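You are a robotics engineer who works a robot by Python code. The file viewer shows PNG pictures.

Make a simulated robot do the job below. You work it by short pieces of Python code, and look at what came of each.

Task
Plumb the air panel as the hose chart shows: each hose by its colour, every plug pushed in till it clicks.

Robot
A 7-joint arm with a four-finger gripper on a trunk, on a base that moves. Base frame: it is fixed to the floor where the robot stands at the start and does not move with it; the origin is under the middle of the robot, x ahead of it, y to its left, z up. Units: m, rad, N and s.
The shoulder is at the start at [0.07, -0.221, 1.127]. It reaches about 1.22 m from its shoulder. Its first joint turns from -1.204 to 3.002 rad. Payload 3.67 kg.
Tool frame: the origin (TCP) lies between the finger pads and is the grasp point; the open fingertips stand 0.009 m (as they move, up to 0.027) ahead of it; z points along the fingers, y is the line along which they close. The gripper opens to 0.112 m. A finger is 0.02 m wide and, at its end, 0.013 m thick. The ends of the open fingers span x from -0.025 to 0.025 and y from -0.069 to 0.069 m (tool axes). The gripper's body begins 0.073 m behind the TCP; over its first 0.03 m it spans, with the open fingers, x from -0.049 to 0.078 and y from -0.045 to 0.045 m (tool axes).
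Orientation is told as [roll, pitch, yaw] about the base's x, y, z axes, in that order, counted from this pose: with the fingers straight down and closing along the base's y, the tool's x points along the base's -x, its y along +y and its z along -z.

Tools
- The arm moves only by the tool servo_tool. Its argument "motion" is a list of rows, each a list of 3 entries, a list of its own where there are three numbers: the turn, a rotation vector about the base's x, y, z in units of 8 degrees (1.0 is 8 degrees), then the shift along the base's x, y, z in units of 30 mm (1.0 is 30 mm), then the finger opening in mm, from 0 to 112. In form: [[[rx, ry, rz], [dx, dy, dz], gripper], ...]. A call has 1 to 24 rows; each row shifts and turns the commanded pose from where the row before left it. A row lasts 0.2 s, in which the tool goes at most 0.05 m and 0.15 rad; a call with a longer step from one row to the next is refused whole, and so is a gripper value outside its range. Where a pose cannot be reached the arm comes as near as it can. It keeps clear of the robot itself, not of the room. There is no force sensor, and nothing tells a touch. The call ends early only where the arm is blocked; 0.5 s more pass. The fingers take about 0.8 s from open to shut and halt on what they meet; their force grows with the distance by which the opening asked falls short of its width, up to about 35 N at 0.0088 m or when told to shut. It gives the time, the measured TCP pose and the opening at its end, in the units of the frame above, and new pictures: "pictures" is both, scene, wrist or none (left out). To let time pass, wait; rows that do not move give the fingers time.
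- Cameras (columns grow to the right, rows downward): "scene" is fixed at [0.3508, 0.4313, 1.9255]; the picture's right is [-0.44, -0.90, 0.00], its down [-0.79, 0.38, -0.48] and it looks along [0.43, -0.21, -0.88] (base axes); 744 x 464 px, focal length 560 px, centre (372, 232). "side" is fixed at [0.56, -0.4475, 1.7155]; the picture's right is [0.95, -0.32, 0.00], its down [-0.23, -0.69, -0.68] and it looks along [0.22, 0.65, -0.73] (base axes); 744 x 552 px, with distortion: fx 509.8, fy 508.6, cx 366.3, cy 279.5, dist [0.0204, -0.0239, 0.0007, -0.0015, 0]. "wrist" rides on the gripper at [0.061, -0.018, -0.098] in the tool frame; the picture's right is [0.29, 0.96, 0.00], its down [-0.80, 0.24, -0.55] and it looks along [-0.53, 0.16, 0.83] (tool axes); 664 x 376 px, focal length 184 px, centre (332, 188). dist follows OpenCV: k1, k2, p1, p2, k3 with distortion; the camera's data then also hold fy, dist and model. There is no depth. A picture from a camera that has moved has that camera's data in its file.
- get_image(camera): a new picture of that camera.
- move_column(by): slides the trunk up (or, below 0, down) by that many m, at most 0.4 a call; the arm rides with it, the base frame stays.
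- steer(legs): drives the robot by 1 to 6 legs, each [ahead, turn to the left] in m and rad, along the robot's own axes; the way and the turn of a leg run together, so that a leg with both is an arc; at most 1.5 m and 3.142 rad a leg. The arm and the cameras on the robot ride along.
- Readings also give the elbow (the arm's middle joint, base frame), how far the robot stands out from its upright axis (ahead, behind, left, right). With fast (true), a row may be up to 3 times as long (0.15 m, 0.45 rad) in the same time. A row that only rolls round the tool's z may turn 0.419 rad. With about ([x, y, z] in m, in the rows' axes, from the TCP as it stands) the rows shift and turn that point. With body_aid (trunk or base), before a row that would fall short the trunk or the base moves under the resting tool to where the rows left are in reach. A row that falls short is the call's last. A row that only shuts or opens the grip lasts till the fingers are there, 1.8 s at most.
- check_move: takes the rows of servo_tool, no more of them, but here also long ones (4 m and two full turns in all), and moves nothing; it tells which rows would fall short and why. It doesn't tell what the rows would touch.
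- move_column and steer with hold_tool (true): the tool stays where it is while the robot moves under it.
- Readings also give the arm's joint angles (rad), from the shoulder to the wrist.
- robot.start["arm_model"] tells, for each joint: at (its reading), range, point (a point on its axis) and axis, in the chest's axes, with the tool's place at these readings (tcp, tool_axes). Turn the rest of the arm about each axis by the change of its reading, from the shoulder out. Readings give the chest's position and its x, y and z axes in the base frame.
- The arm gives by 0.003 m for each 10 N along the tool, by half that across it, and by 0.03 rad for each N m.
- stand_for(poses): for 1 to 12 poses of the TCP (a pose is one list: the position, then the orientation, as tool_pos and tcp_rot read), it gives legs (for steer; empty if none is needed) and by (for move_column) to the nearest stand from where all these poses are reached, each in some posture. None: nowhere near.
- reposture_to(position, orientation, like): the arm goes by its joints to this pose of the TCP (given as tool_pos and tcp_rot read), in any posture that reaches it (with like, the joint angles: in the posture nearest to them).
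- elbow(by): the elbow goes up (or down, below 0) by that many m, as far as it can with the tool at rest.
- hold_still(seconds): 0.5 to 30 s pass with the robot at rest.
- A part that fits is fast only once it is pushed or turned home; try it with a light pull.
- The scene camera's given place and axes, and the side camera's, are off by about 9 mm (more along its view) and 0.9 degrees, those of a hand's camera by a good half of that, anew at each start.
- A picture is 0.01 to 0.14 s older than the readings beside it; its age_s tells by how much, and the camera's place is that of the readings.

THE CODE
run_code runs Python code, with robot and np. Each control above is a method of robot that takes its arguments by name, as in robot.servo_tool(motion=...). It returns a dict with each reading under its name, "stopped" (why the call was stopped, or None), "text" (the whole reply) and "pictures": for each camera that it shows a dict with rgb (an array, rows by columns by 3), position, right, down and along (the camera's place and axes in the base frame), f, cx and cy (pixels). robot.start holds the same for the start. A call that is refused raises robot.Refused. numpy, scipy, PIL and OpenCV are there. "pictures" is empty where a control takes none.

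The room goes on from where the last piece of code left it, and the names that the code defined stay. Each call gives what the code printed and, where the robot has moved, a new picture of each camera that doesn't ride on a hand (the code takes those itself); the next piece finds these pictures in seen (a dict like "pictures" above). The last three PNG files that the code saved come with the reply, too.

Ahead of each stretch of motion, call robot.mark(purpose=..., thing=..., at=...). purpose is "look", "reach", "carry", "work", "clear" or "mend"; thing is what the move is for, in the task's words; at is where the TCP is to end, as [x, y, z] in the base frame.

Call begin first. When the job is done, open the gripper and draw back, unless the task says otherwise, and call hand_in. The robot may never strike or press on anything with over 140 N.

Request:
begin()

```text
The code runs in /workdir/runs/start0.
t: 0.0
tool_pos: [0.3527, 0.2627, 1.1835]
tcp_rot: [0.001, 0.0, 0.0]
finger_gap: 0.1118
joint angles: [2.042, -0.007, 1.812, 1.939, 2.094, 1.602, -1.127]
elbow: [0.5284, -0.1808, 1.371]
trunk travel left (down, up): [-0.575, 0.265]
robot x, y, heading: [-0.0018, 0.0005, -0.003]
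stands out: [0.625, 0.28, 0.342, 0.3]
chest position: [-0.0003, 0.0, 1.1266]
chest axes: [[1.0, 0.0, -0.0002], [0.0, 1.0, 0.0001], [0.0002, -0.0001, 1.0]]
at 0 s; pictures: scene, side
```

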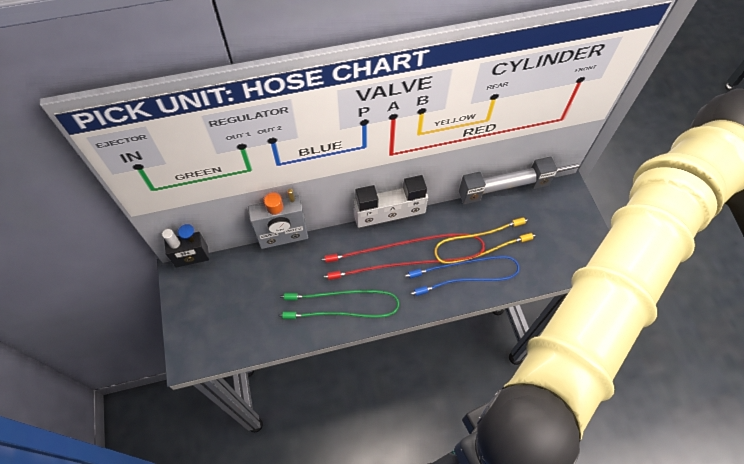

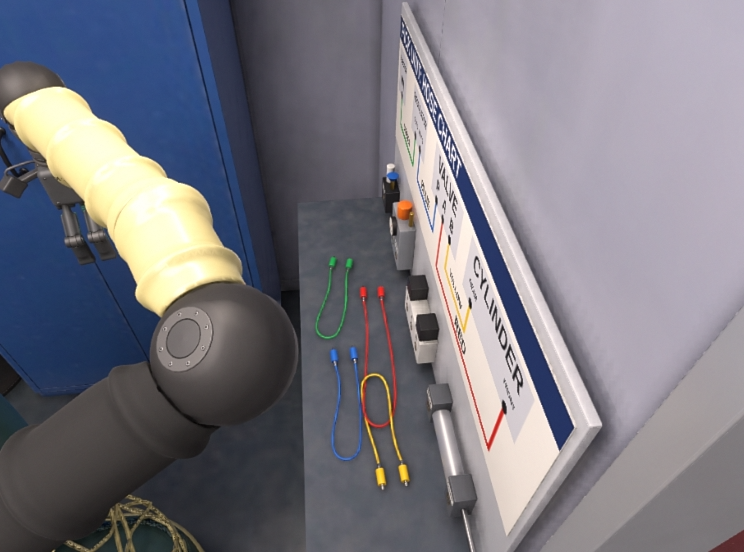

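```python
import numpy as np, cv2, json
from PIL import Image
print(robot.start.keys())
for k,v in robot.start.items():
    if k!='pictures': print(k, v)
for c,p in robot.start['pictures'].items():
    print(c,{k:v for k,v in p.items() if k!='rgb'})
S0=robot.start['pictures']
def crop(p,box,s,name):
    im=Image.fromarray(p['rgb'] if isinstance(p,dict) else p).crop(box)
    im=im.resize((int(im.width*s),int(im.height*s)),Image.BICUBIC); im.save(name)
crop(S0['scene'],(150,170,400,340),5,'a.png')
crop(S0['scene'],(340,140,590,310),5,'b.png')
w=robot.get_image(camera='wrist')
print(w.keys())
W=w['pictures']['wrist']
print({k:v for k,v in W.items() if k!='rgb'})
crop(W,(0,0,664,376),2,'c.png')
```

```text
dict_keys(['stopped', 'text', 't', 'tool_pos', 'tcp_rot', 'finger_gap', 'joint angles', 'elbow', 'trunk travel left (down, up)', 'robot x, y, heading', 'stands out', 'chest position', 'chest axes', 'pictures', 'arm_model'])
stopped None
text t: 0.0
tool_pos: [0.3527, 0.2627, 1.1835]
tcp_rot: [0.001, 0.0, 0.0]
finger_gap: 0.1118
joint angles: [2.042, -0.007, 1.812, 1.939, 2.094, 1.602, -1.127]
elbow: [0.5284, -0.1808, 1.371]
trunk travel left (down, up): [-0.575, 0.265]
robot x, y, heading: [-0.0018, 0.0005, -0.003]
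stands out: [0.625, 0.28, 0.342, 0.3]
chest position: [-0.0003, 0.0, 1.1266]
chest axes: [[1.0, 0.0, -0.0002], [0.0, 1.0, 0.0001], [0.0002, -0.0001, 1.0]]
t 0.0
tool_pos [0.3527, 0.2627, 1.1835]
tcp_rot [0.001, 0.0, 0.0]
finger_gap 0.1118
joint angles [2.042, -0.007, 1.812, 1.939, 2.094, 1.602, -1.127]
elbow [0.5284, -0.1808, 1.371]
trunk travel left (down, up) [-0.575, 0.265]
robot x, y, heading [-0.0018, 0.0005, -0.003]
stands out [0.625, 0.28, 0.342, 0.3]
chest position [-0.0003, 0.0, 1.1266]
chest axes [[1.0, 0.0, -0.0002], [0.0, 1.0, 0.0001], [0.0002, -0.0001, 1.0]]
arm_model {'at': [2.04256, -0.00698, 1.81235, 1.93958, 2.09422, 1.60274, -1.12731], 'range': [[-1.15192, 2.96706], [-0.40143, 2.56563], [-2.56563, 2.56563], [0.03491, 2.51327], [-2.86234, 2.86234], [-2.00713, 2.00713], [-3.00197, 3.00197]], 'point': [[0.0698, -0.1361, 0.0001], [0.0698, -0.2214, 0.0001], [0.2088, -0.2203, 0.071], [0.5288, -0.1822, 0.2442], [0.4918, -0.0305, 0.2674], [0.3521, 0.2643, 0.2778], [0.3521, 0.2643, 0.2228]], 'axis': [[0.0, -1.0, 0.0001], [0.4546, -0.0001, -0.8907], [0.8907, 0.0071, 0.4546], [-0.4399, -0.2391, 0.8656], [-0.4282, 0.9031, 0.0319], [-0.9036, -0.4284, -0.0001], [0.0001, 0.0, -1.0]], 'slides': [False, False, False, False, False, False, False], 'tcp': [0.3521, 0.2643, 0.0563], 'tool_axes': [[-1.0, 0.0007, -0.0001], [0.0007, 1.0, 0.0], [0.0001, 0.0, -1.0]]}
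scene {'position': array([0.3508, 0.4313, 1.9255]), 'right': array([-0.4351, -0.9004,  0.    ]), 'down': array([-0.7901,  0.3819, -0.4795]), 'along': array([ 0.4317, -0.2087, -0.8775]), 'f': 560.1, 'cx': 372.0, 'cy': 232.0, 'age_s': 0.029}
wrist {'position': array([0.2919, 0.2454, 1.2805]), 'right': array([-2.874e-01,  9.578e-01, -7.000e-04]), 'down': array([0.7968, 0.2395, 0.5547]), 'along': array([ 0.5314,  0.1589, -0.832 ]), 'f': 184.0, 'cx': 332.0, 'cy': 188.0, 'age_s': 0.018}
side {'position': array([ 0.56  , -0.4475,  1.7155]), 'right': array([ 0.9486, -0.3166,  0.    ]), 'down': array([-0.2316, -0.694 , -0.6817]), 'along': array([ 0.2158,  0.6467, -0.7316]), 'f': 509.8, 'cx': 366.3, 'cy': 279.5, 'fy': 508.6, 'dist': array([ 0.0204, -0.0239,  0.0007, -0.0015,  0.    ]), 'model': 'radial', 'age_s': 0.02}
dict_keys(['stopped', 'text', 'taken', 'pictures'])
{'position': array([0.2919, 0.2454, 1.2805]), 'right': array([-2.874e-01,  9.578e-01, -7.000e-04]), 'down': array([0.7968, 0.2395, 0.5547]), 'along': array([ 0.5314,  0.1589, -0.832 ]), 'f': 184.0, 'cx': 332.0, 'cy': 188.0, 'age_s': 0.018}
at 0 s; pictures: a.png, b.png, c.png
```

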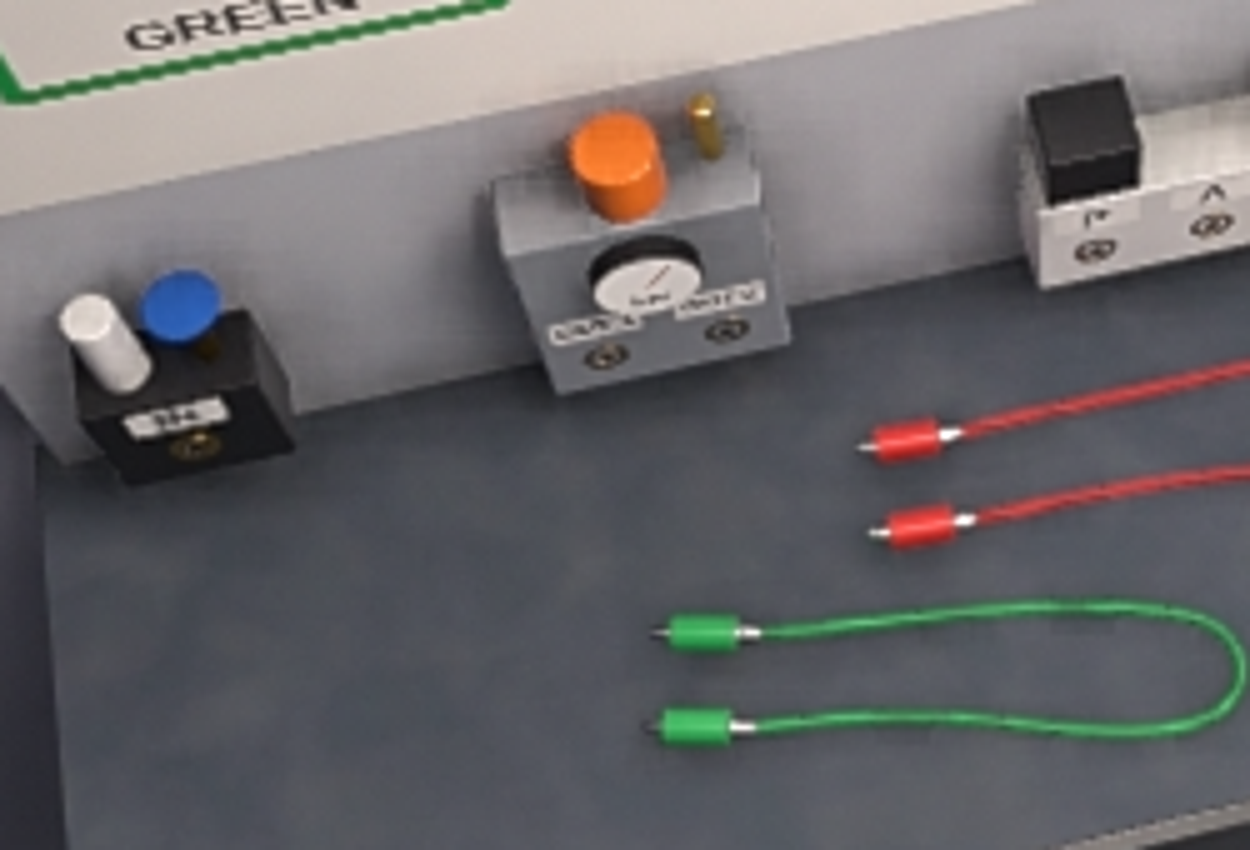

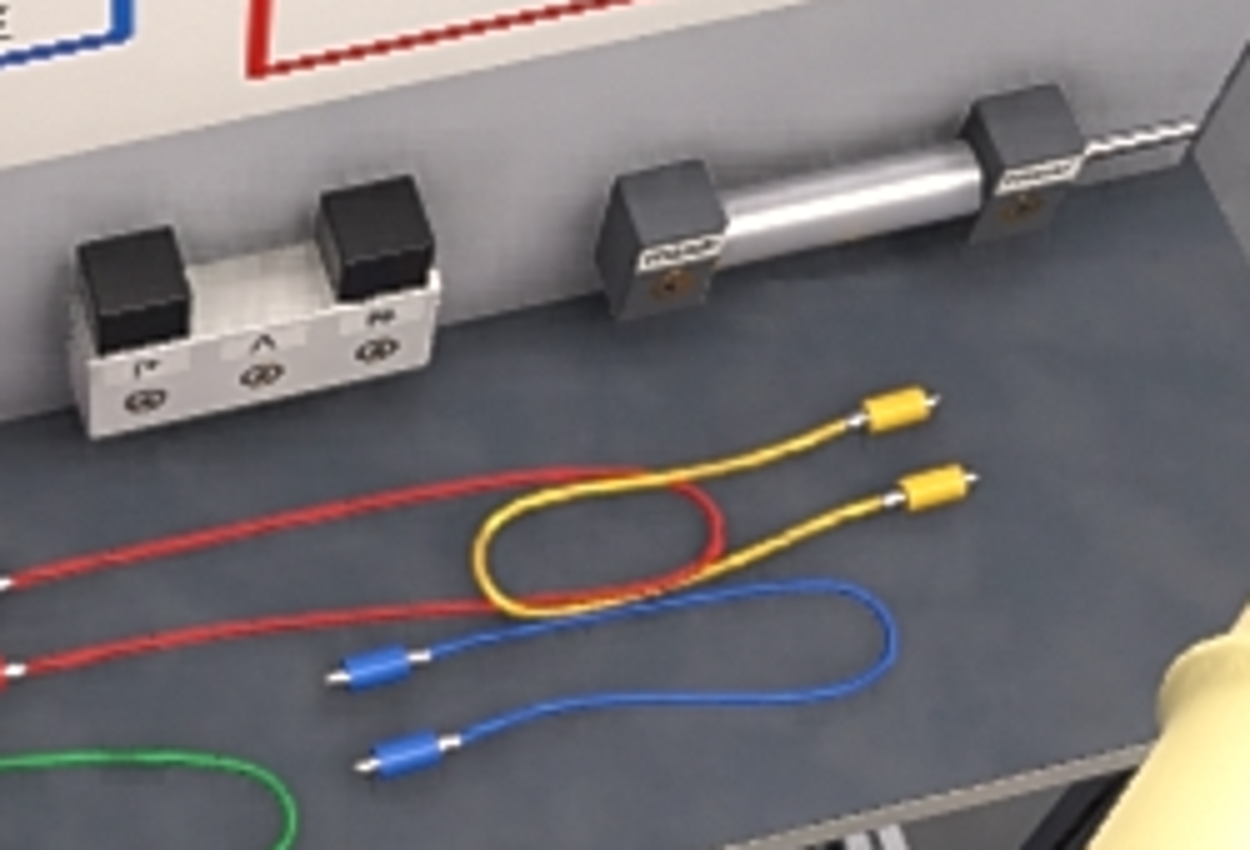

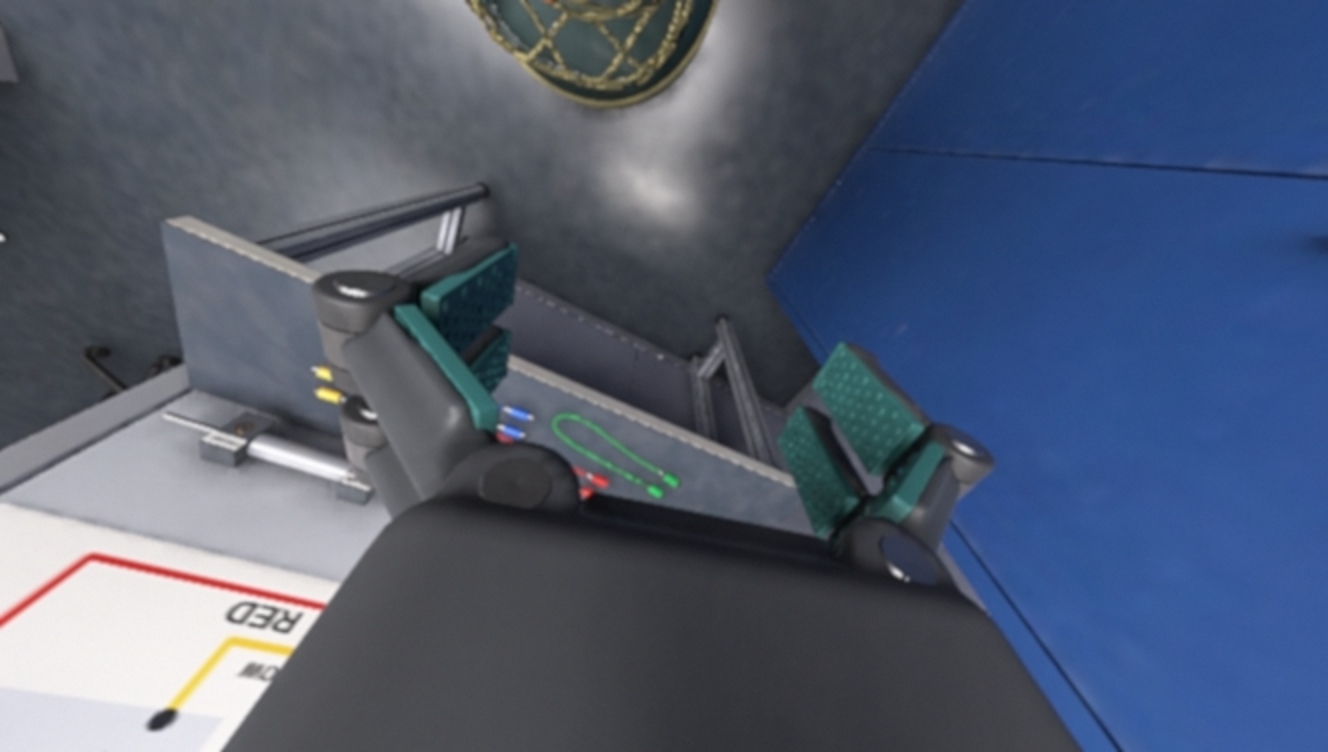

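```python
def grab(cam,n=1):
    ims=[]
    for i in range(n):
        p=robot.get_image(camera=cam)['pictures'][cam]; ims.append(p['rgb'].astype(float))
    p=dict(p); p['rgb']=np.clip(np.mean(ims,0)+.5,0,255).astype(np.uint8); return p
SC=grab('scene',8); SD=grab('side',8); W0=grab('wrist',8)
from PIL import ImageDraw
def zoom(p,box,s,name=None,grid=10,pts=None,gamma=1.0):
    a=p['rgb'] if isinstance(p,dict) else p
    if gamma!=1: a=(255*(a/255.)**gamma).astype(np.uint8)
    im=Image.fromarray(a).crop(box)
    im=im.resize((int(im.width*s),int(im.height*s)),Image.LANCZOS)
    d=ImageDraw.Draw(im)
    if grid:
        for x in range((box[0]//grid+1)*grid,box[2],grid):
            X=(x-box[0]+.5)*s; d.line([X,0,X,7],fill=(255,255,0)); d.text((X+2,7),str(x),fill=(255,255,0))
        for y in range((box[1]//grid+1)*grid,box[3],grid):
            Y=(y-box[1]+.5)*s; d.line([0,Y,7,Y],fill=(255,255,0)); d.text((9,Y-5),str(y),fill=(255,255,0))
    if pts is not None:
        for (x,y) in pts:
            X=(x-box[0]+.5)*s;Y=(y-box[1]+.5)*s
            d.line([X-5,Y,X+5,Y],fill=(255,0,255)); d.line([X,Y-5,X,Y+5],fill=(255,0,255))
    if name: im.save(name)
    return im
zoom(SD,(300,150,450,350),6,'a.png',gamma=.8)
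zoom(SD,(310,330,500,530),6,'b.png',gamma=.8)
zoom(SC,(40,0,690,230),2.4,'c.png',grid=50)
```

```text
at 0 s; pictures: a.png, b.png, c.png
```

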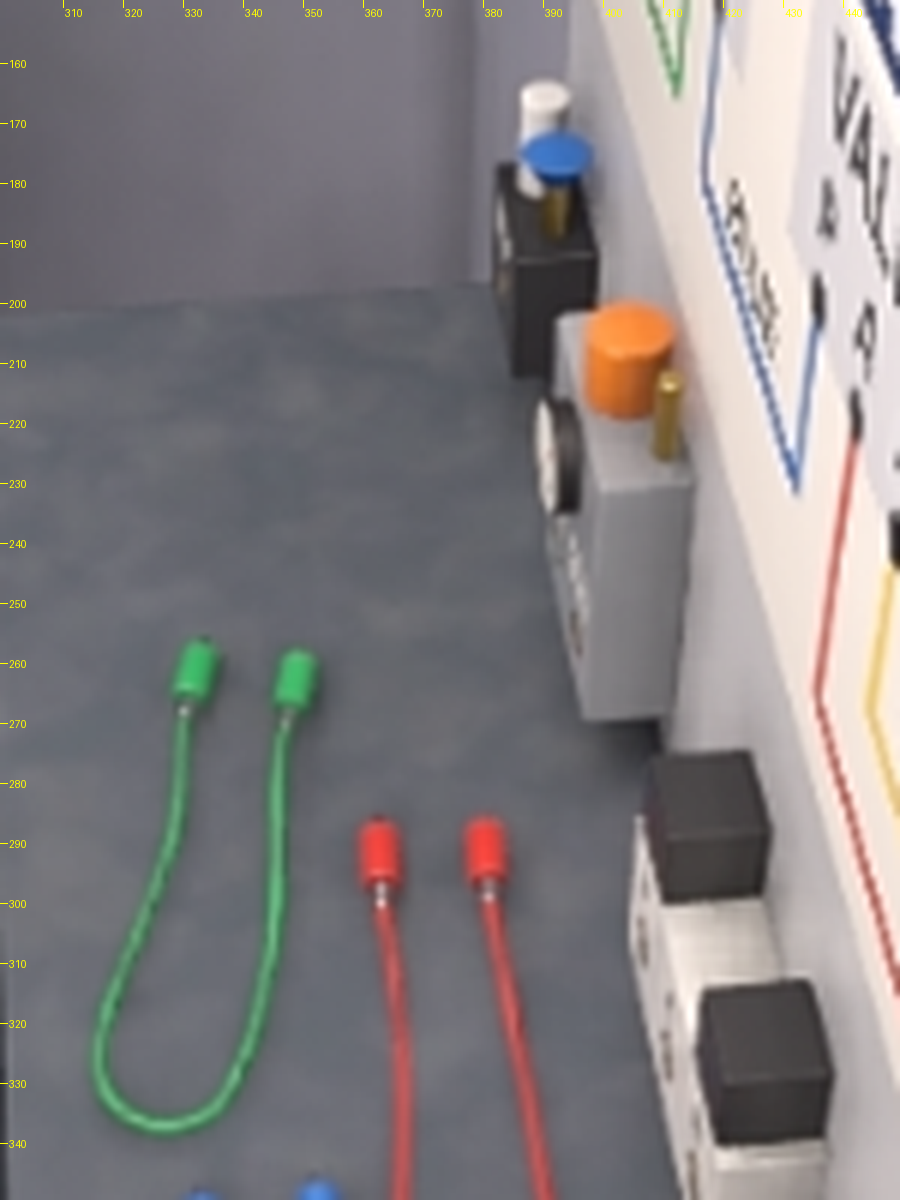

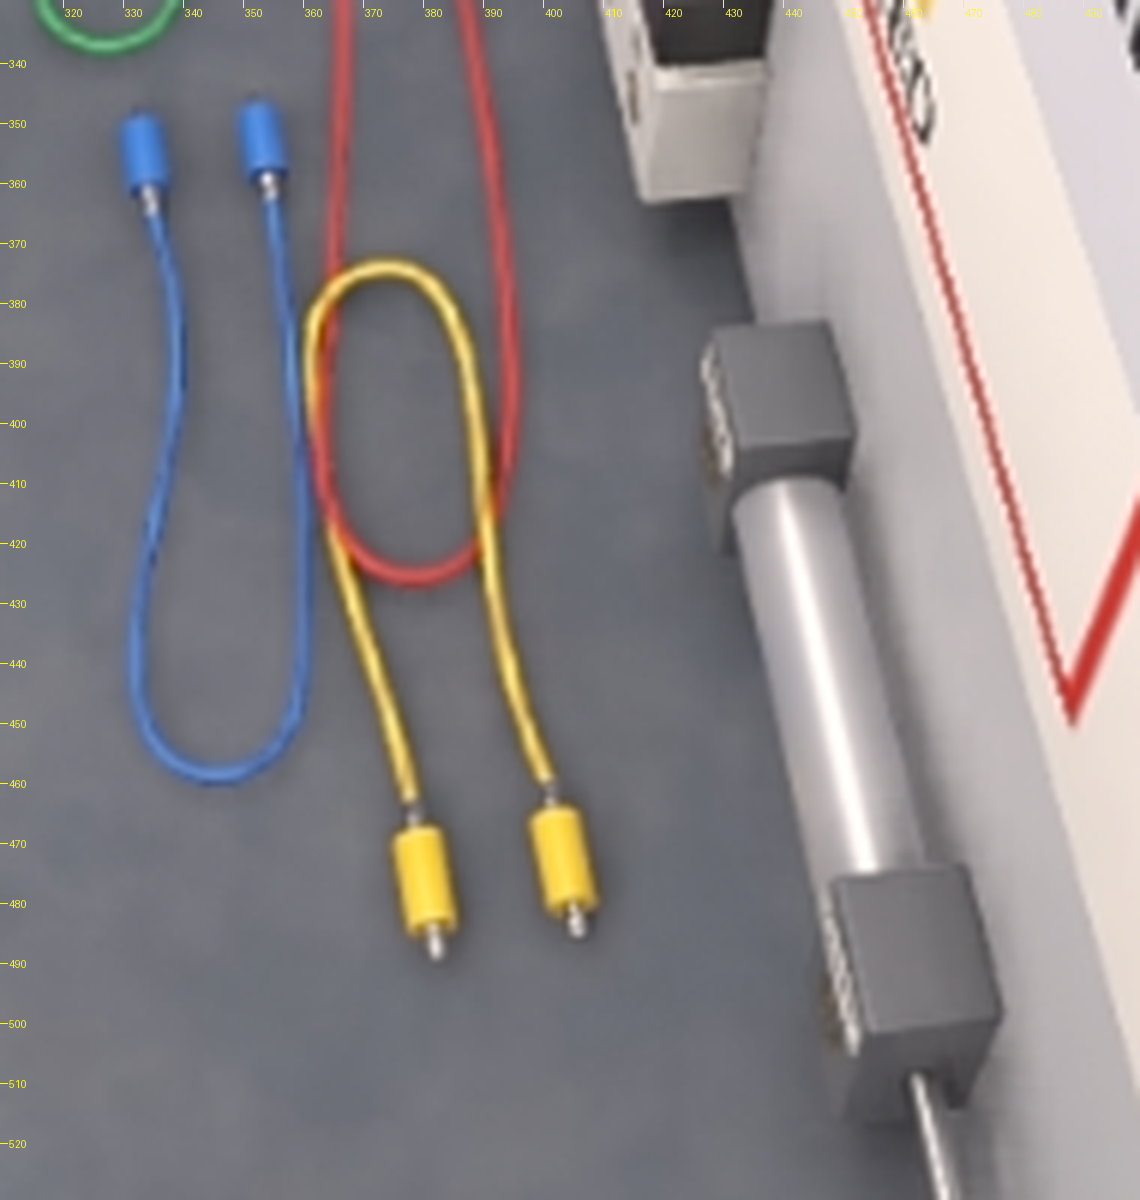

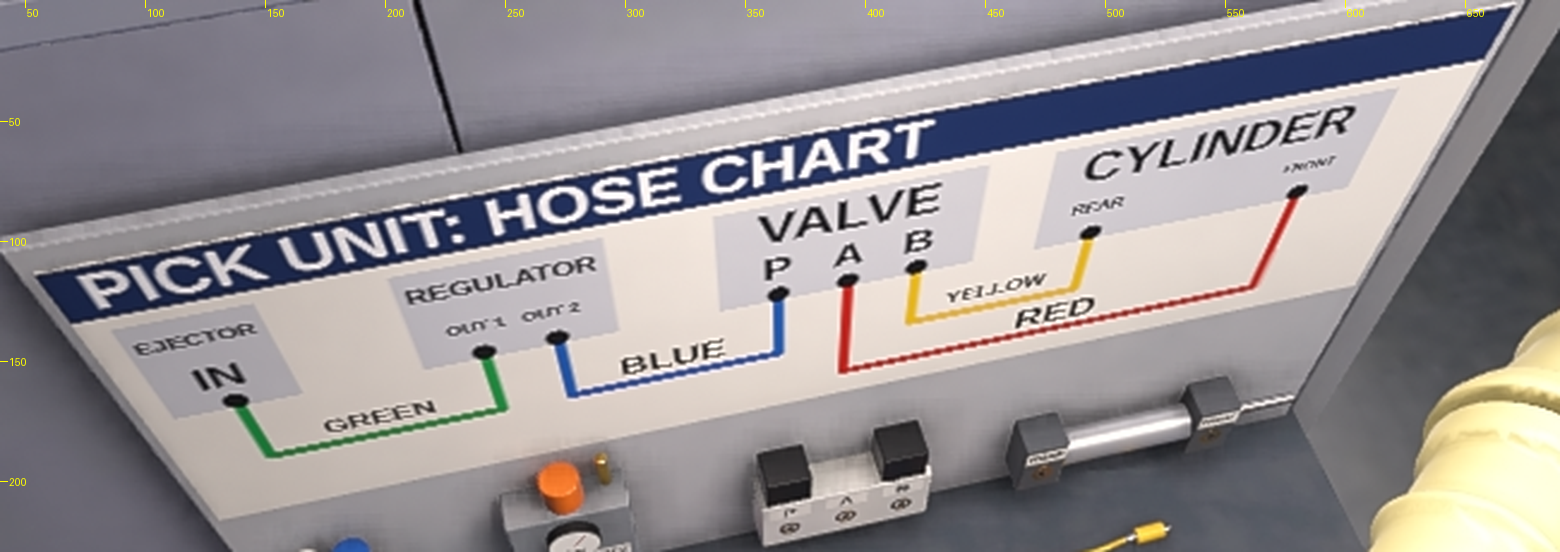

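```python
from scipy.spatial.transform import Rotation as Rot
from scipy.optimize import least_squares
from scipy import ndimage as ndi
np.set_printoptions(precision=4,suppress=True,linewidth=160)
def camR(p): return np.array([p['right'],p['down'],p['along']],float)
def proj(p,X):
    X=np.atleast_2d(X); c=(X-p['position'])@camR(p).T
    x=c[:,0]/c[:,2]; y=c[:,1]/c[:,2]
    if 'dist' in p:
        k1,k2,p1,p2,k3=p['dist']; r2=x*x+y*y; d=1+k1*r2+k2*r2*r2+k3*r2**3
        x,y=x*d+2*p1*x*y+p2*(r2+2*x*x), y*d+p1*(r2+2*y*y)+2*p2*x*y
    return np.c_[p['f']*x+p['cx']-.5,p.get('fy',p['f'])*y+p['cy']-.5]
def ray(p,uv):
    x=(uv[0]+.5-p['cx'])/p['f']; y=(uv[1]+.5-p['cy'])/p.get('fy',p['f'])
    if 'dist' in p:
        x,y=cv2.undistortPoints(np.array([[[x,y]]]),np.eye(3),np.array(p['dist'],float))[0,0]
    d=np.array([x,y,1])@camR(p); return d/np.linalg.norm(d)
def tri(obs):
    A=np.zeros((3,3));b=np.zeros(3)
    for p,uv in obs:
        d=ray(p,uv);M=np.eye(3)-np.outer(d,d);A+=M;b+=M@p['position']
    X=np.linalg.solve(A,b)
    return X,[np.round(proj(p,X)[0]-uv,1) for p,uv in obs]
def onplane(p,uv,n,c):
    d=ray(p,uv); n=np.array(n,float); t=(c-n@p['position'])/(n@d); return p['position']+t*d
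def onz(p,uv,z): return onplane(p,uv,[0,0,1],z)
def colmask(rgb,c):
    hsv=cv2.cvtColor(rgb,cv2.COLOR_RGB2HSV).astype(int);h,s,v=hsv[...,0],hsv[...,1],hsv[...,2]
    if c=='red': return ((h<8)|(h>170))&(s>110)&(v>70)
    if c=='green': return (h>55)&(h<85)&(s>90)&(v>50)
    if c=='blue': return (h>100)&(h<118)&(s>115)&(v>90)
    if c=='yellow': return (h>17)&(h<33)&(s>110)&(v>90)
def blob(p,c,uv,r=12,er=2):
    m=colmask(p['rgb'],c); k=cv2.getStructuringElement(cv2.MORPH_ELLIPSE,(2*er+1,2*er+1))
    m=cv2.morphologyEx(m.astype(np.uint8),cv2.MORPH_OPEN,k)
    L,n=ndi.label(m); best=None
    for i in range(1,n+1):
        yy,xx=np.nonzero(L==i); cc=np.array([xx.mean(),yy.mean()]); d=np.linalg.norm(cc-uv)
        if d<r and (best is None or d<best[0]): best=(d,cc)
    return best[1]
plug_px={'g_far':('green',(290,296),(348,262)),'g_near':('green',(289,315),(332,261)),
'r_far':('red',(331,258),(380,291)),'r_near':('red',(334,275),(362,291)),
'b_far':('blue',(415,273),(353,352)),'b_near':('blue',(421,291),(333,355)),
'y_far':('yellow',(519,222),(403,472)),'y_near':('yellow',(527,237),(380,476))}
corr=[]
for k,(c,a,b) in plug_px.items():
    a=blob(SC,c,a);b=blob(SD,c,b); corr.append((k,a,b)); print(k,a,b,*tri([(SC,a),(SD,b)]))
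zoom(SC,(155,180,325,280),8,'a.png',gamma=.8)
zoom(SC,(345,150,585,240),6,'b.png',gamma=.8)
```

```text
g_far [289.8286 296.1333] [348.8125 263.0938] [0.8065 0.3911 0.8445] [array([3. , 4.8]), array([ 3.9, -2.8])]
g_near [288.6991 314.8407] [332.3065 261.5968] [0.7698 0.4082 0.8446] [array([3. , 4.7]), array([ 3.8, -2.7])]
r_far [331.0795 257.8977] [380.4054 291.3108] [0.8482 0.2795 0.8464] [array([3. , 4.8]), array([ 4.2, -3.1])]
r_near [333.7527 275.0215] [363.     291.7042] [0.8096 0.2905 0.8466] [array([3. , 4.7]), array([ 4.1, -3. ])]
b_far [415.1688 272.9351] [353.1772 352.8481] [0.7378 0.1347 0.8495] [array([3.4, 4.8]), array([ 5. , -3.4])]
b_near [421.4146 290.3293] [333.3678 354.7931] [0.6974 0.1417 0.8509] [array([3.5, 4.7]), array([ 4.9, -3.2])]
y_far [518.9231 221.2967] [403.25   472.7437] [ 0.7463 -0.1294  0.851 ] [array([4., 5.]), array([ 6.7, -4.8])]
y_near [526.0412 237.0412] [379.9563 475.8875] [ 0.7065 -0.122   0.8513] [array([4.2, 5. ]), array([ 6.7, -4.8])]
at 0 s; pictures: a.png, b.png
```

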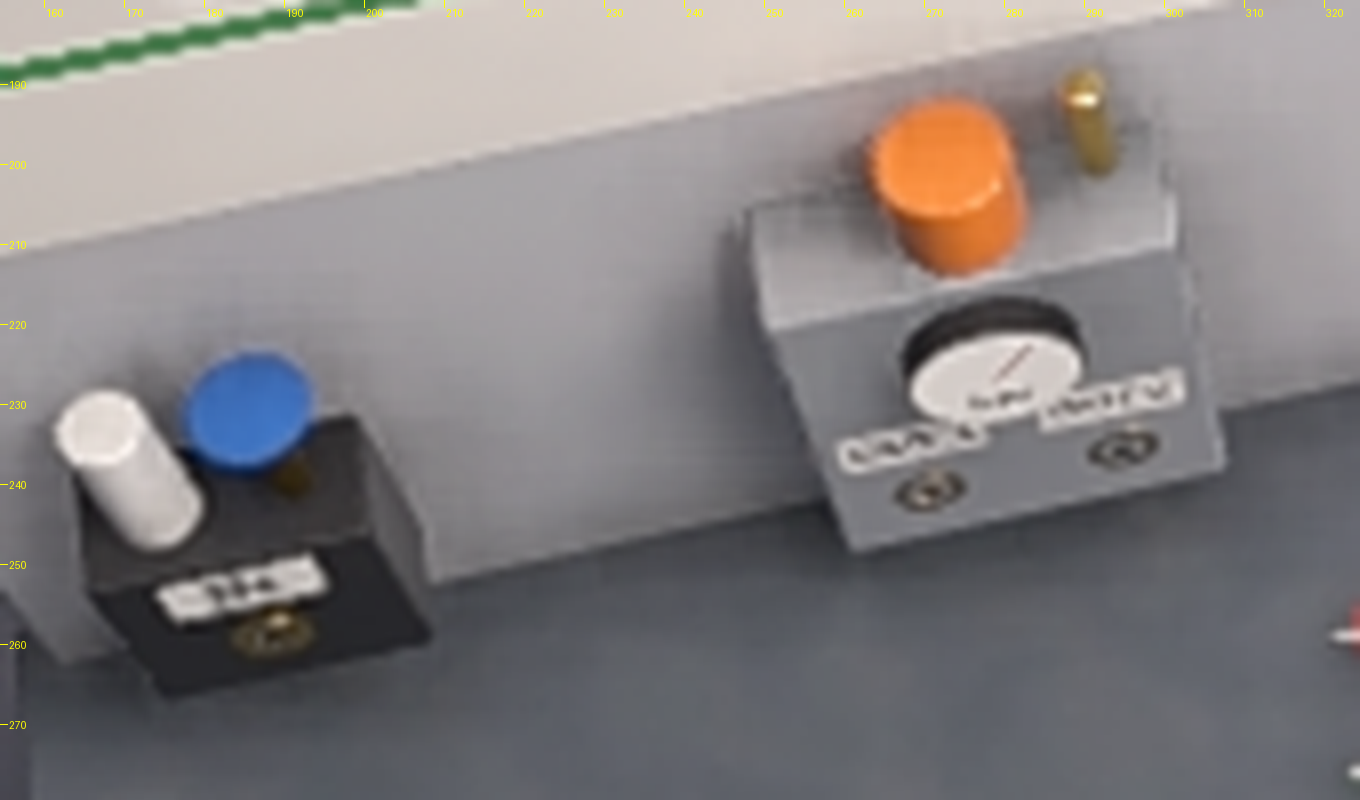

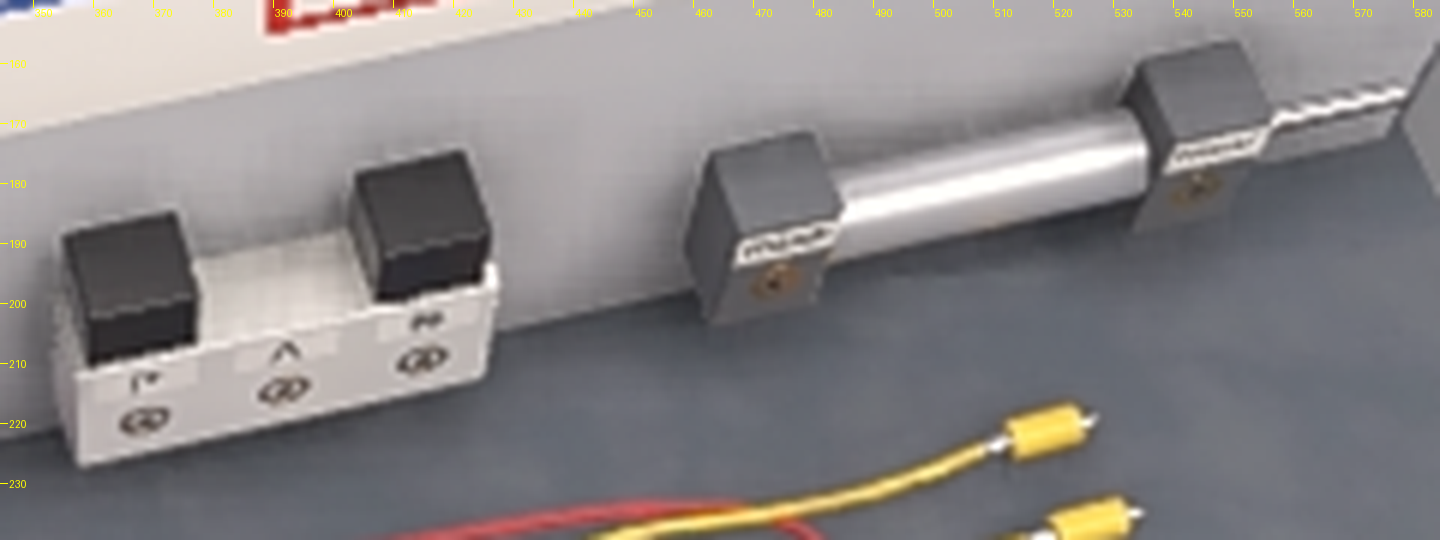

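```python
zoom(SD,(380,0,620,280),4.5,'a.png',grid=20)
zoom(SD,(0,50,170,280),5,'b.png',gamma=.7)
zoom(W0,(0,90,420,376),3.5,'c.png',grid=20,gamma=.8)
```

```text
at 0 s; pictures: a.png, b.png, c.png
```

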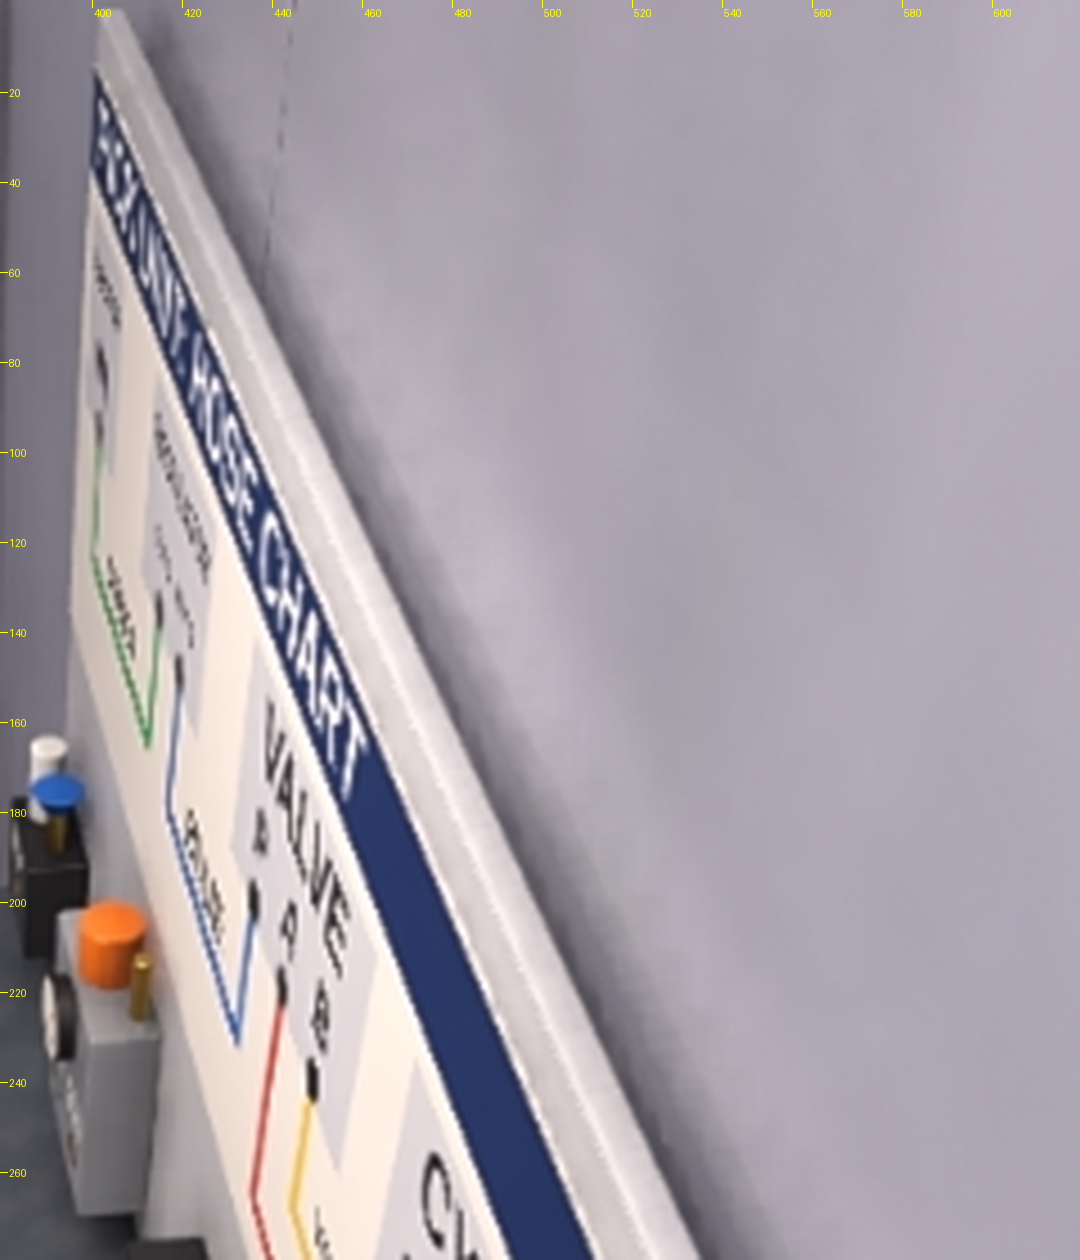

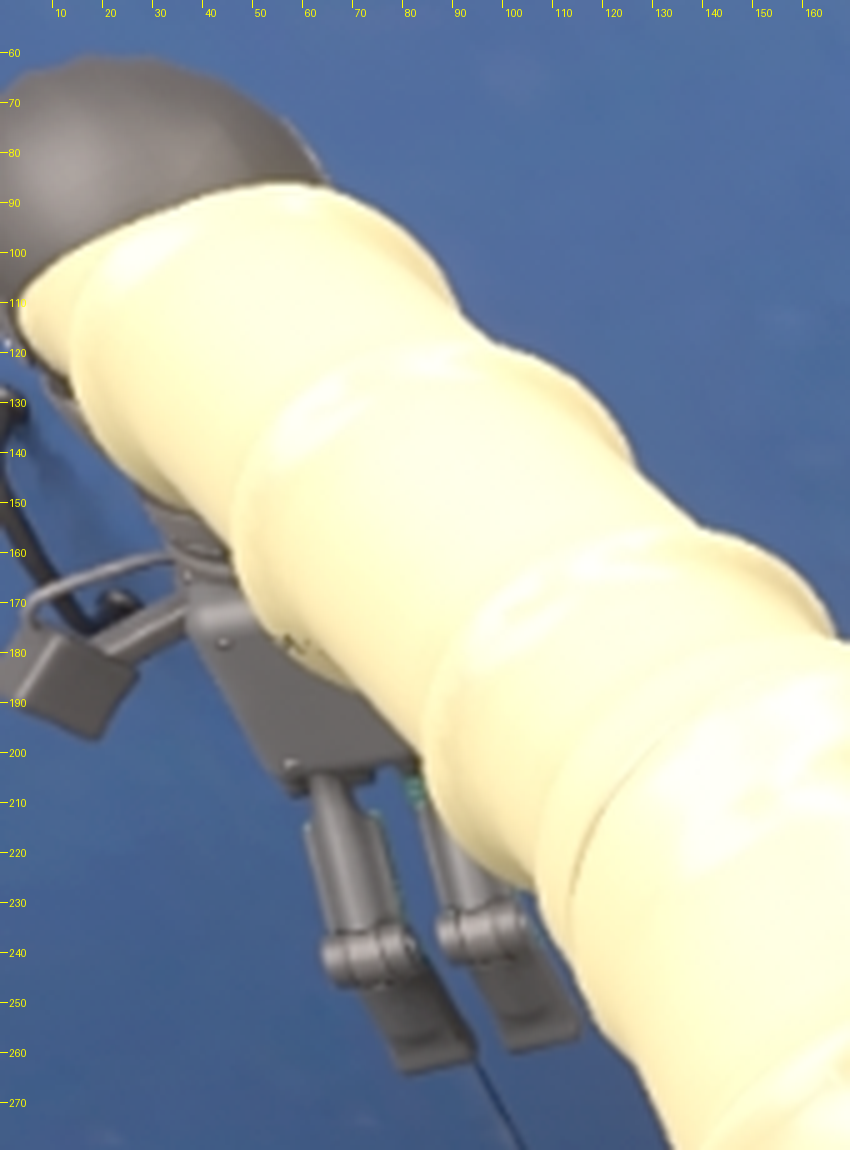

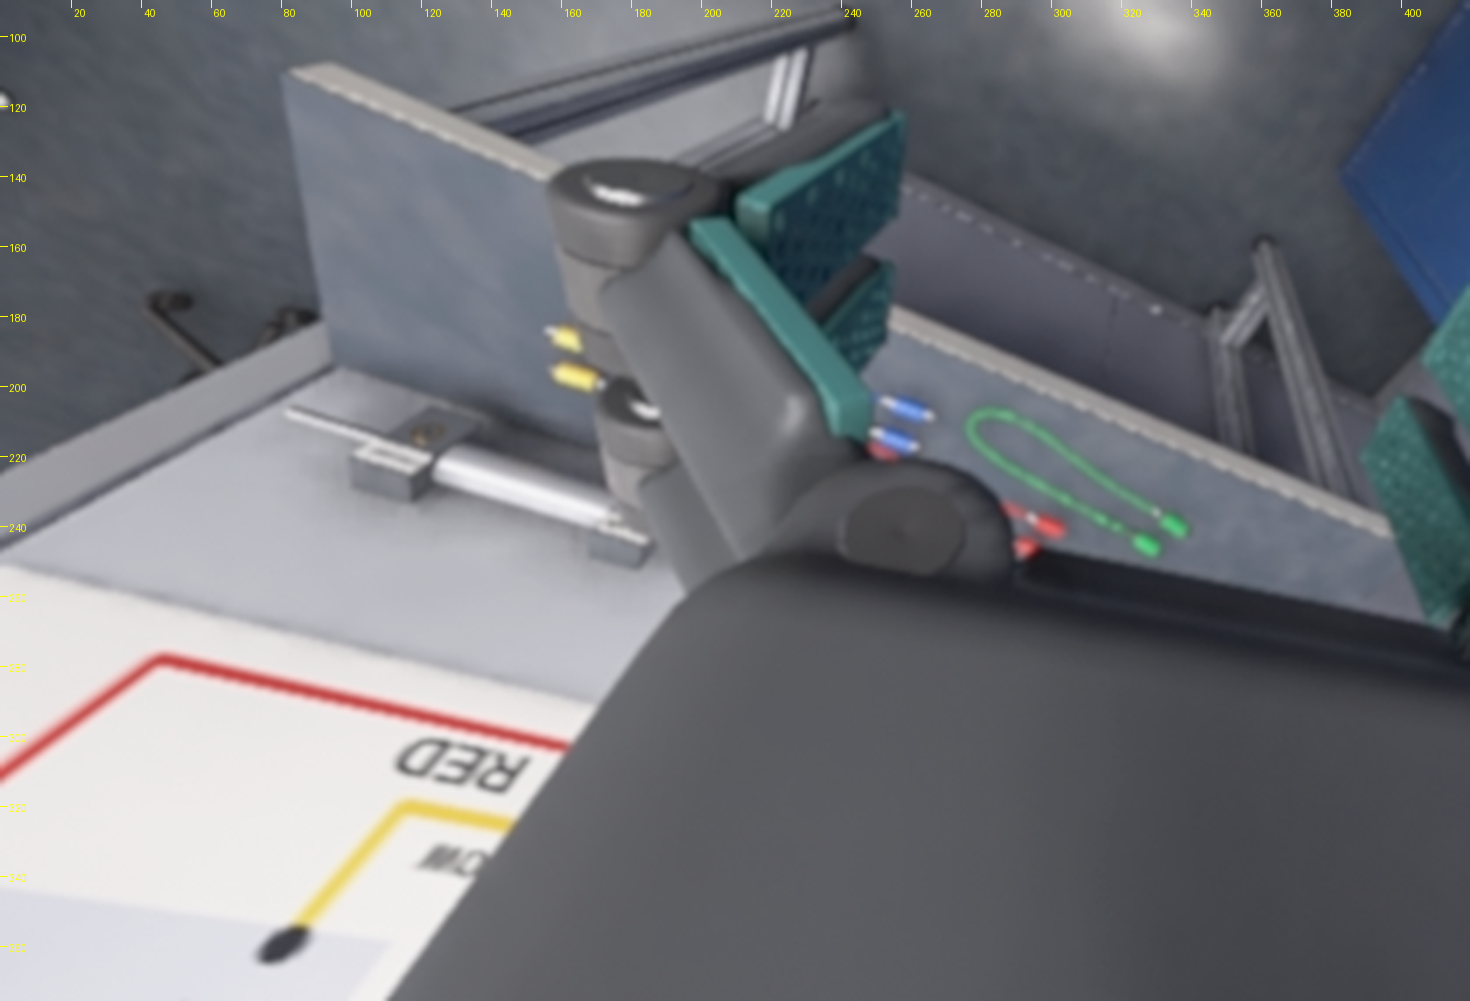

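```python
def darkc(p,uv,r=5,thr=None):
    g=p['rgb'].astype(float).max(2); uv=np.array(uv,float)
    for it in range(3):
        x0,y0=np.round(uv).astype(int); yy,xx=np.mgrid[y0-r:y0+r+1,x0-r:x0+r+1]; a=g[yy,xx]
        t=thr or (a.min()+0.45*(np.percentile(a,80)-a.min())); w=np.clip(t-a,0,None)*((xx-uv[0])**2+(yy-uv[1])**2<=r*r)
        uv=np.array([(w*xx).sum(),(w*yy).sum()])/w.sum()
    return uv
dots={'dO1':((241,146),(414.8,135.1)),'dO2':((271.5,140),(419.3,148.8)),'dP':((364,122),(435.7,199.5)),'dA':((393,116),(442.2,219)),'dB':((421.5,111),(449.1,239.5)),'dR':((494,96.5),(470,303)),'dF':((580,79.5),(503,406))}
F={}
for k,(a,b) in dots.items():
    F[k]={'sc':darkc(SC,a,6),'sd':darkc(SD,b,7)}
F['dR']['w0']=darkc(W0,(80.5,359.5),10)
for k,a,b in corr: F[k]={'sc':a,'sd':b}
F['y_far']['w0']=np.array([163.8,197.3]);F['b_near']['w0']=np.array([258.7,206.5]);F['b_far']['w0']=np.array([255,215.3])
F['g_near']['w0']=np.array([335,239.8]);F['g_far']['w0']=np.array([327,245.2]);F['r_near']['w0']=np.array([299.3,239.5])
F['knob']={'sc':np.array([272.2,199.0]),'sd':np.array([404.3,204.5])}
F['cup']={'sc':np.array([185.4,230.6]),'sd':np.array([392.2,174.8])}
F['sil']={'sc':np.array([166.8,232.8]),'sd':np.array([390.2,165.5])}
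F['reg_tr']={'sc':np.array([301.2,210.0]),'sd':np.array([399,230.7])}
F['reg_br']={'sc':np.array([307.4,237.8]),'sd':np.array([396.7,269.4])}
F['reg_tl']={'sc':np.array([250.8,220.6]),'sd':np.array([392.2,202.0])}
F['val_br']={'sc':np.array([425.3,212.5]),'sd':np.array([416.5,363.0])}
F['red_c']={'sc':np.array([561.5,119.3]),'sd':np.array([488,448.0]),'w0':np.array([45.5,277.5])}
F['yel_c']={'sc':np.array([487.3,120.2]),'w0':np.array([115,319.7])}
print(F)
def adj(p,x):
    q=dict(p); R=Rot.from_rotvec(x[:3]).as_matrix()
    for k in('right','down','along'): q[k]=R@p[k]
    q['position']=p['position']+x[3:6]; return q
cams0={'sc':SC,'sd':SD,'w0':W0}
names=list(F)
X0=np.array([tri([(cams0[c],uv) for c,uv in F[k].items()])[0] for k in names])
def res(v):
    cs={c:adj(cams0[c],v[6*i:6*i+6]) for i,c in enumerate(cams0)}
    X=v[21:].reshape(-1,3); r=[]
    for k,x in zip(names,X):
        for c,uv in F[k].items(): r+=list((proj(cs[c],x)[0]-uv)/0.5)
        if k in plug_px: r.append((x[2]-v[18])/0.0007)
        if k[0]=='d' or k.endswith('_c'): r.append((x[0]*np.cos(v[19])+x[1]*np.sin(v[19])-v[20])/0.0005)
    dz=[x[2] for k,x in zip(names,X) if k[0]=='d']; r+=list((np.array(dz)-np.mean(dz))/0.001)
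    for i,s in enumerate((1,1,.55)):
        r+=list(v[6*i:6*i+3]/(0.0095*s))+list(v[6*i+3:6*i+6]/(0.006*s))
    return np.array(r)
v0=np.r_[np.zeros(18),0.85,-0.2,0.8,X0.ravel()]
sol=least_squares(res,v0); v=sol.x
print(sol.cost,len(sol.fun)); print(v[:18].reshape(3,6),v[18:21],np.degrees(v[19]))
cov=np.linalg.inv(sol.jac.T@sol.jac); print(np.sqrt(np.diag(cov))[:27])
CS={c:adj(cams0[c],v[6*i:6*i+6]) for i,c in enumerate(cams0)}
for k in names: print(k,*tri([(CS[c],uv) for c,uv in F[k].items()]))
```

```text
{'dO1': {'sc': array([241.2616, 146.3409]), 'sd': array([415.4419, 135.4796])}, 'dO2': {'sc': array([271.7579, 140.2469]), 'sd': array([419.3021, 149.1779])}, 'dP': {'sc': array([363.8588, 122.0883]), 'sd': array([435.8952, 199.9733])}, 'dA': {'sc': array([392.7932, 116.3065]), 'sd': array([442.2382, 219.0652])}, 'dB': {'sc': array([421.371 , 110.7105]), 'sd': array([449.    , 239.6033])}, 'dR': {'sc': array([493.9534,  96.4085]), 'sd': array([469.7423, 302.8835]), 'w0': array([ 80.6402, 359.379 ])}, 'dF': {'sc': array([580.1328,  79.4364]), 'sd': array([503.7514, 406.5486])}, 'g_far': {'sc': array([289.8286, 296.1333]), 'sd': array([348.8125, 263.0938]), 'w0': array([327. , 245.2])}, 'g_near': {'sc': array([288.6991, 314.8407]), 'sd': array([332.3065, 261.5968]), 'w0': array([335. , 239.8])}, 'r_far': {'sc': array([331.0795, 257.8977]), 'sd': array([380.4054, 291.3108])}, 'r_near': {'sc': array([333.7527, 275.0215]), 'sd': array([363.    , 291.7042]), 'w0': array([299.3, 239.5])}, 'b_far': {'sc': array([415.1688, 272.9351]), 'sd': array([353.1772, 352.8481]), 'w0': array([255. , 215.3])}, 'b_near': {'sc': array([421.4146, 290.3293]), 'sd': array([333.3678, 354.7931]), 'w0': array([258.7, 206.5])}, 'y_far': {'sc': array([518.9231, 221.2967]), 'sd': array([403.25  ,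 472.7437]), 'w0': array([163.8, 197.3])}, 'y_near': {'sc': array([526.0412, 237.0412]), 'sd': array([379.9563, 475.8875])}, 'knob': {'sc': array([272.2, 199. ]), 'sd': array([404.3, 204.5])}, 'cup': {'sc': array([185.4, 230.6]), 'sd': array([392.2, 174.8])}, 'sil': {'sc': array([166.8, 232.8]), 'sd': array([390.2, 165.5])}, 'reg_tr': {'sc': array([301.2, 210. ]), 'sd': array([399. , 230.7])}, 'reg_br': {'sc': array([307.4, 237.8]), 'sd': array([396.7, 269.4])}, 'reg_tl': {'sc': array([250.8, 220.6]), 'sd': array([392.2, 202. ])}, 'val_br': {'sc': array([425.3, 212.5]), 'sd': array([416.5, 363. ])}, 'red_c': {'sc': array([561.5, 119.3]), 'sd': array([488., 448.]), 'w0': array([ 45.5, 277.5])}, 'yel_c': {'sc': array([487.3, 120.2]), 'w0': array([115. , 319.7])}}
8.986288344110518 154
[[-0.0012  0.0081 -0.0118  0.0001 -0.0033 -0.0056]
 [ 0.0045 -0.0057  0.0005  0.0044 -0.0039  0.0006]
 [-0.0061 -0.0002  0.002  -0.0014  0.0022  0.0015]] [ 0.8526 -0.2128  0.8427] -12.195405423769147
[0.0037 0.0044 0.0044 0.0043 0.0045 0.0042 0.0032 0.0042 0.0048 0.0041 0.005  0.0039 0.0034 0.0047 0.0041 0.0029 0.0029 0.003  0.0061 0.0052 0.0048 0.0056
 0.004  0.0043 0.0055 0.0038 0.0042]
dO1 [0.9424 0.3676 1.1789] [array([-0.1, -0.3]), array([-0.2,  0.2])]
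dO2 [0.9305 0.3186 1.1801] [array([ 0. , -0.1]), array([-0.1,  0. ])]
dP [0.8978 0.1661 1.1796] [array([0.1, 0. ]), array([ 0., -0.])]
dA [0.8874 0.1168 1.1795] [array([0.1, 0. ]), array([ 0. , -0.1])]
dB [0.8766 0.0678 1.1797] [array([ 0.1, -0. ]), array([-0., -0.])]
dR [ 0.849  -0.0604  1.1795] [array([0.2, 0. ]), array([0. , 0.1]), array([0.1, 0.1])]
dF [ 0.8149 -0.2174  1.1797] [array([ 0.1, -0. ]), array([ 0.1, -0.1])]
g_far [0.8029 0.3831 0.8527] [array([ 0.1, -0.3]), array([-0.1, -0.1]), array([ 0.1, -0.1])]
g_near [0.7668 0.4008 0.8529] [array([-0.1, -0.2]), array([-0.1, -0.3]), array([-0.1, -0.3])]
r_far [0.8439 0.2725 0.8532] [array([-0.1, -0.2]), array([-0.2,  0.1])]
r_near [0.8058 0.2839 0.8519] [array([-0.1, -0. ]), array([-0.2,  0.4]), array([0. , 0.3])]
b_far [0.7343 0.1298 0.8534] [array([ 0.2, -0.1]), array([-0.1,  0.2]), array([0.2, 0.2])]
b_near [0.6944 0.1376 0.8538] [array([-0.1, -0. ]), array([-0.2,  0.2]), array([-0. ,  0.1])]
y_far [ 0.7421 -0.1327  0.8521] [array([-0. ,  0.1]), array([ 0.1, -0.1]), array([-0.1, -0. ])]
y_near [ 0.7026 -0.1251  0.852 ] [array([0.1, 0.1]), array([ 0.1, -0.1])]
knob [0.9206 0.3459 1.0295] [array([0.2, 0.2]), array([ 0.1, -0.2])]
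cup [0.9575 0.5151 0.9845] [array([-0. , -0.1]), array([-0.1,  0. ])]
sil [0.9644 0.5473 0.9896] [array([0.1, 0.2]), array([ 0.1, -0.1])]
reg_tr [0.8934 0.3026 0.9981] [array([0.1, 0.1]), array([ 0.1, -0.1])]
reg_br [0.894  0.3015 0.8813] [array([0.2, 0.3]), array([ 0.2, -0.2])]
reg_tl [0.9131 0.3969 1.    ] [array([0.1, 0.1]), array([ 0.1, -0.1])]
val_br [0.8393 0.0503 0.8805] [array([ 0.1, -0. ]), array([-0., -0.])]
red_c [ 0.8157 -0.2177  1.0707] [array([-0.1, -0. ]), array([-0.,  0.]), array([-0.3,  0. ])]
yel_c [ 0.8486 -0.06    1.1168] [array([ 0., -0.]), array([-0.1,  0. ])]
at 0 s; pictures: none, as the robot has not moved
```

```python
A=v[19]
def PF(a): return np.array([[np.cos(a),np.sin(a),0],[-np.sin(a),np.cos(a),0],[0,0,1]])
P=PF(A)   # rows: u (into panel), v (left), z
for k in names: print(k,P@tri([(CS[c],uv) for c,uv in F[k].items()])[0])
port_px={'IN':(188.5,258.6),'O1':(270.6,240.6),'O2':(294.7,235.3),'P':(368.4,219.4),'A':(391.7,214.3),'B':(414.7,209.2),'REAR':(473.5,196.4),'FRONT':(543.8,180.6)}
for k,uv in port_px.items():
    X=onplane(CS['sc'],uv,P[0],0.8095); print(k,X,P@X,proj(CS['sd'],X))
for k,a,b in [('gauge',(278.8,226.2),(390.2,225)),('cylR_tr',(484.3,185.8),(432.3,403.5)),('cylF_tr',(556.2,170.3),(453,501.3)),('cylF_tl',(539,174),(448,475.5)),('solR_tr',(425.8,188.2),(420.5,326.5)),('solL_tr',(377,198),(410.5,288)),('ej_tr',(200.3,246.5),(385,191.3)),('ej_br',(208.2,258.8),(385,212))]:
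    X,e=tri([(CS['sc'],a),(CS['sd'],b)]); print(k,P@X,e)
for uv in [(167,386),(560,295),(157,253),(581,173)]: print('table',P@onz(CS['sc'],uv,0.8445))
for uv in [(40,104),(672,0)]: print('panel',P@onplane(CS['sc'],uv,P[0],0.8427))
zoom(SC,(270,245,440,325),8,'a.png',gamma=.8)
zoom(SD,(365,452,420,497),20,'b.png',grid=5,gamma=.8)
```

```text
dO1 [0.8435 0.5584 1.1789]
dO2 [0.8422 0.5079 1.1801]
dP [0.8425 0.352  1.1796]
dA [0.8427 0.3017 1.1795]
dB [0.8425 0.2514 1.1797]
dR [0.8425 0.1203 1.1795]
dF [ 0.8424 -0.0403  1.1797]
g_far [0.7039 0.544  0.8527]
g_near [0.6649 0.5537 0.8529]
r_far [0.7673 0.4446 0.8532]
r_near [0.7277 0.4477 0.8519]
b_far [0.6903 0.2819 0.8534]
b_near [0.6496 0.2812 0.8538]
y_far [0.7534 0.0271 0.8521]
y_near [0.7131 0.0261 0.852 ]
knob [0.8268 0.5326 1.0295]
cup [0.8271 0.7057 0.9845]
sil [0.8271 0.7386 0.9896]
reg_tr [0.8093 0.4845 0.9981]
reg_br [0.8102 0.4836 0.8813]
reg_tl [0.8086 0.5808 1.    ]
val_br [0.8097 0.2265 0.8805]
red_c [ 0.8432 -0.0405  1.0707]
yel_c [0.8421 0.1206 1.1168]
IN [0.9441 0.5362 0.906 ] [0.8095 0.7236 0.906 ] [[383.1312 196.5819]]
O1 [0.9091 0.3742 0.9061] [0.8095 0.5578 0.9061] [[392.4082 239.5608]]
O2 [0.8986 0.3256 0.9062] [0.8095 0.508  0.9062] [[395.5452 254.0689]]
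P [0.8657 0.1736 0.9052] [0.8095 0.3526 0.9052] [[406.5985 305.7812]]
A [0.8551 0.1245 0.9052] [0.8095 0.3023 0.9052] [[410.6674 324.6766]]
B [0.8445 0.0755 0.9055] [0.8095 0.2522 0.9055] [[415.0159 344.7383]]
REAR [ 0.8169 -0.0521  0.9052] [0.8095 0.1216 0.9052] [[427.8615 404.571 ]]
FRONT [ 0.7831 -0.2087  0.9069] [ 0.8095 -0.0386  0.9069] [[447.7489 496.0349]]
gauge [0.7985 0.5328 0.974 ] [array([0.2, 0.3]), array([ 0.2, -0.2])]
cylR_tr [0.8101 0.1039 0.9395] [array([-0. , -0.2]), array([-0.2,  0.1])]
cylF_tr [ 0.8096 -0.0578  0.9385] [array([0.2, 0.1]), array([ 0.2, -0.2])]
cylF_tl [ 0.8105 -0.0191  0.9378] [array([ 0.1, -0. ]), array([ 0., -0.])]
solR_tr [0.8097 0.2358 0.9827] [array([-0.3, -0.6]), array([-0.7,  0.4])]
solL_tr [0.8101 0.3346 0.9806] [array([0.2, 0.3]), array([ 0.3, -0.2])]
ej_tr [0.8078 0.6896 0.9478] [array([-0.2, -0.3]), array([-0.2,  0.1])]
ej_br [0.811  0.6895 0.8831] [array([0.2, 0.3]), array([ 0.2, -0.2])]
table [0.5842 0.8029 0.8445]
table [0.5733 0.0054 0.8445]
table [0.8729 0.8013 0.8445]
table [ 0.8424 -0.1632  0.8445]
panel [0.8427 0.7911 1.3465]
panel [ 0.8427 -0.1419  1.3265]
at 0 s; pictures: a.png, b.png
```

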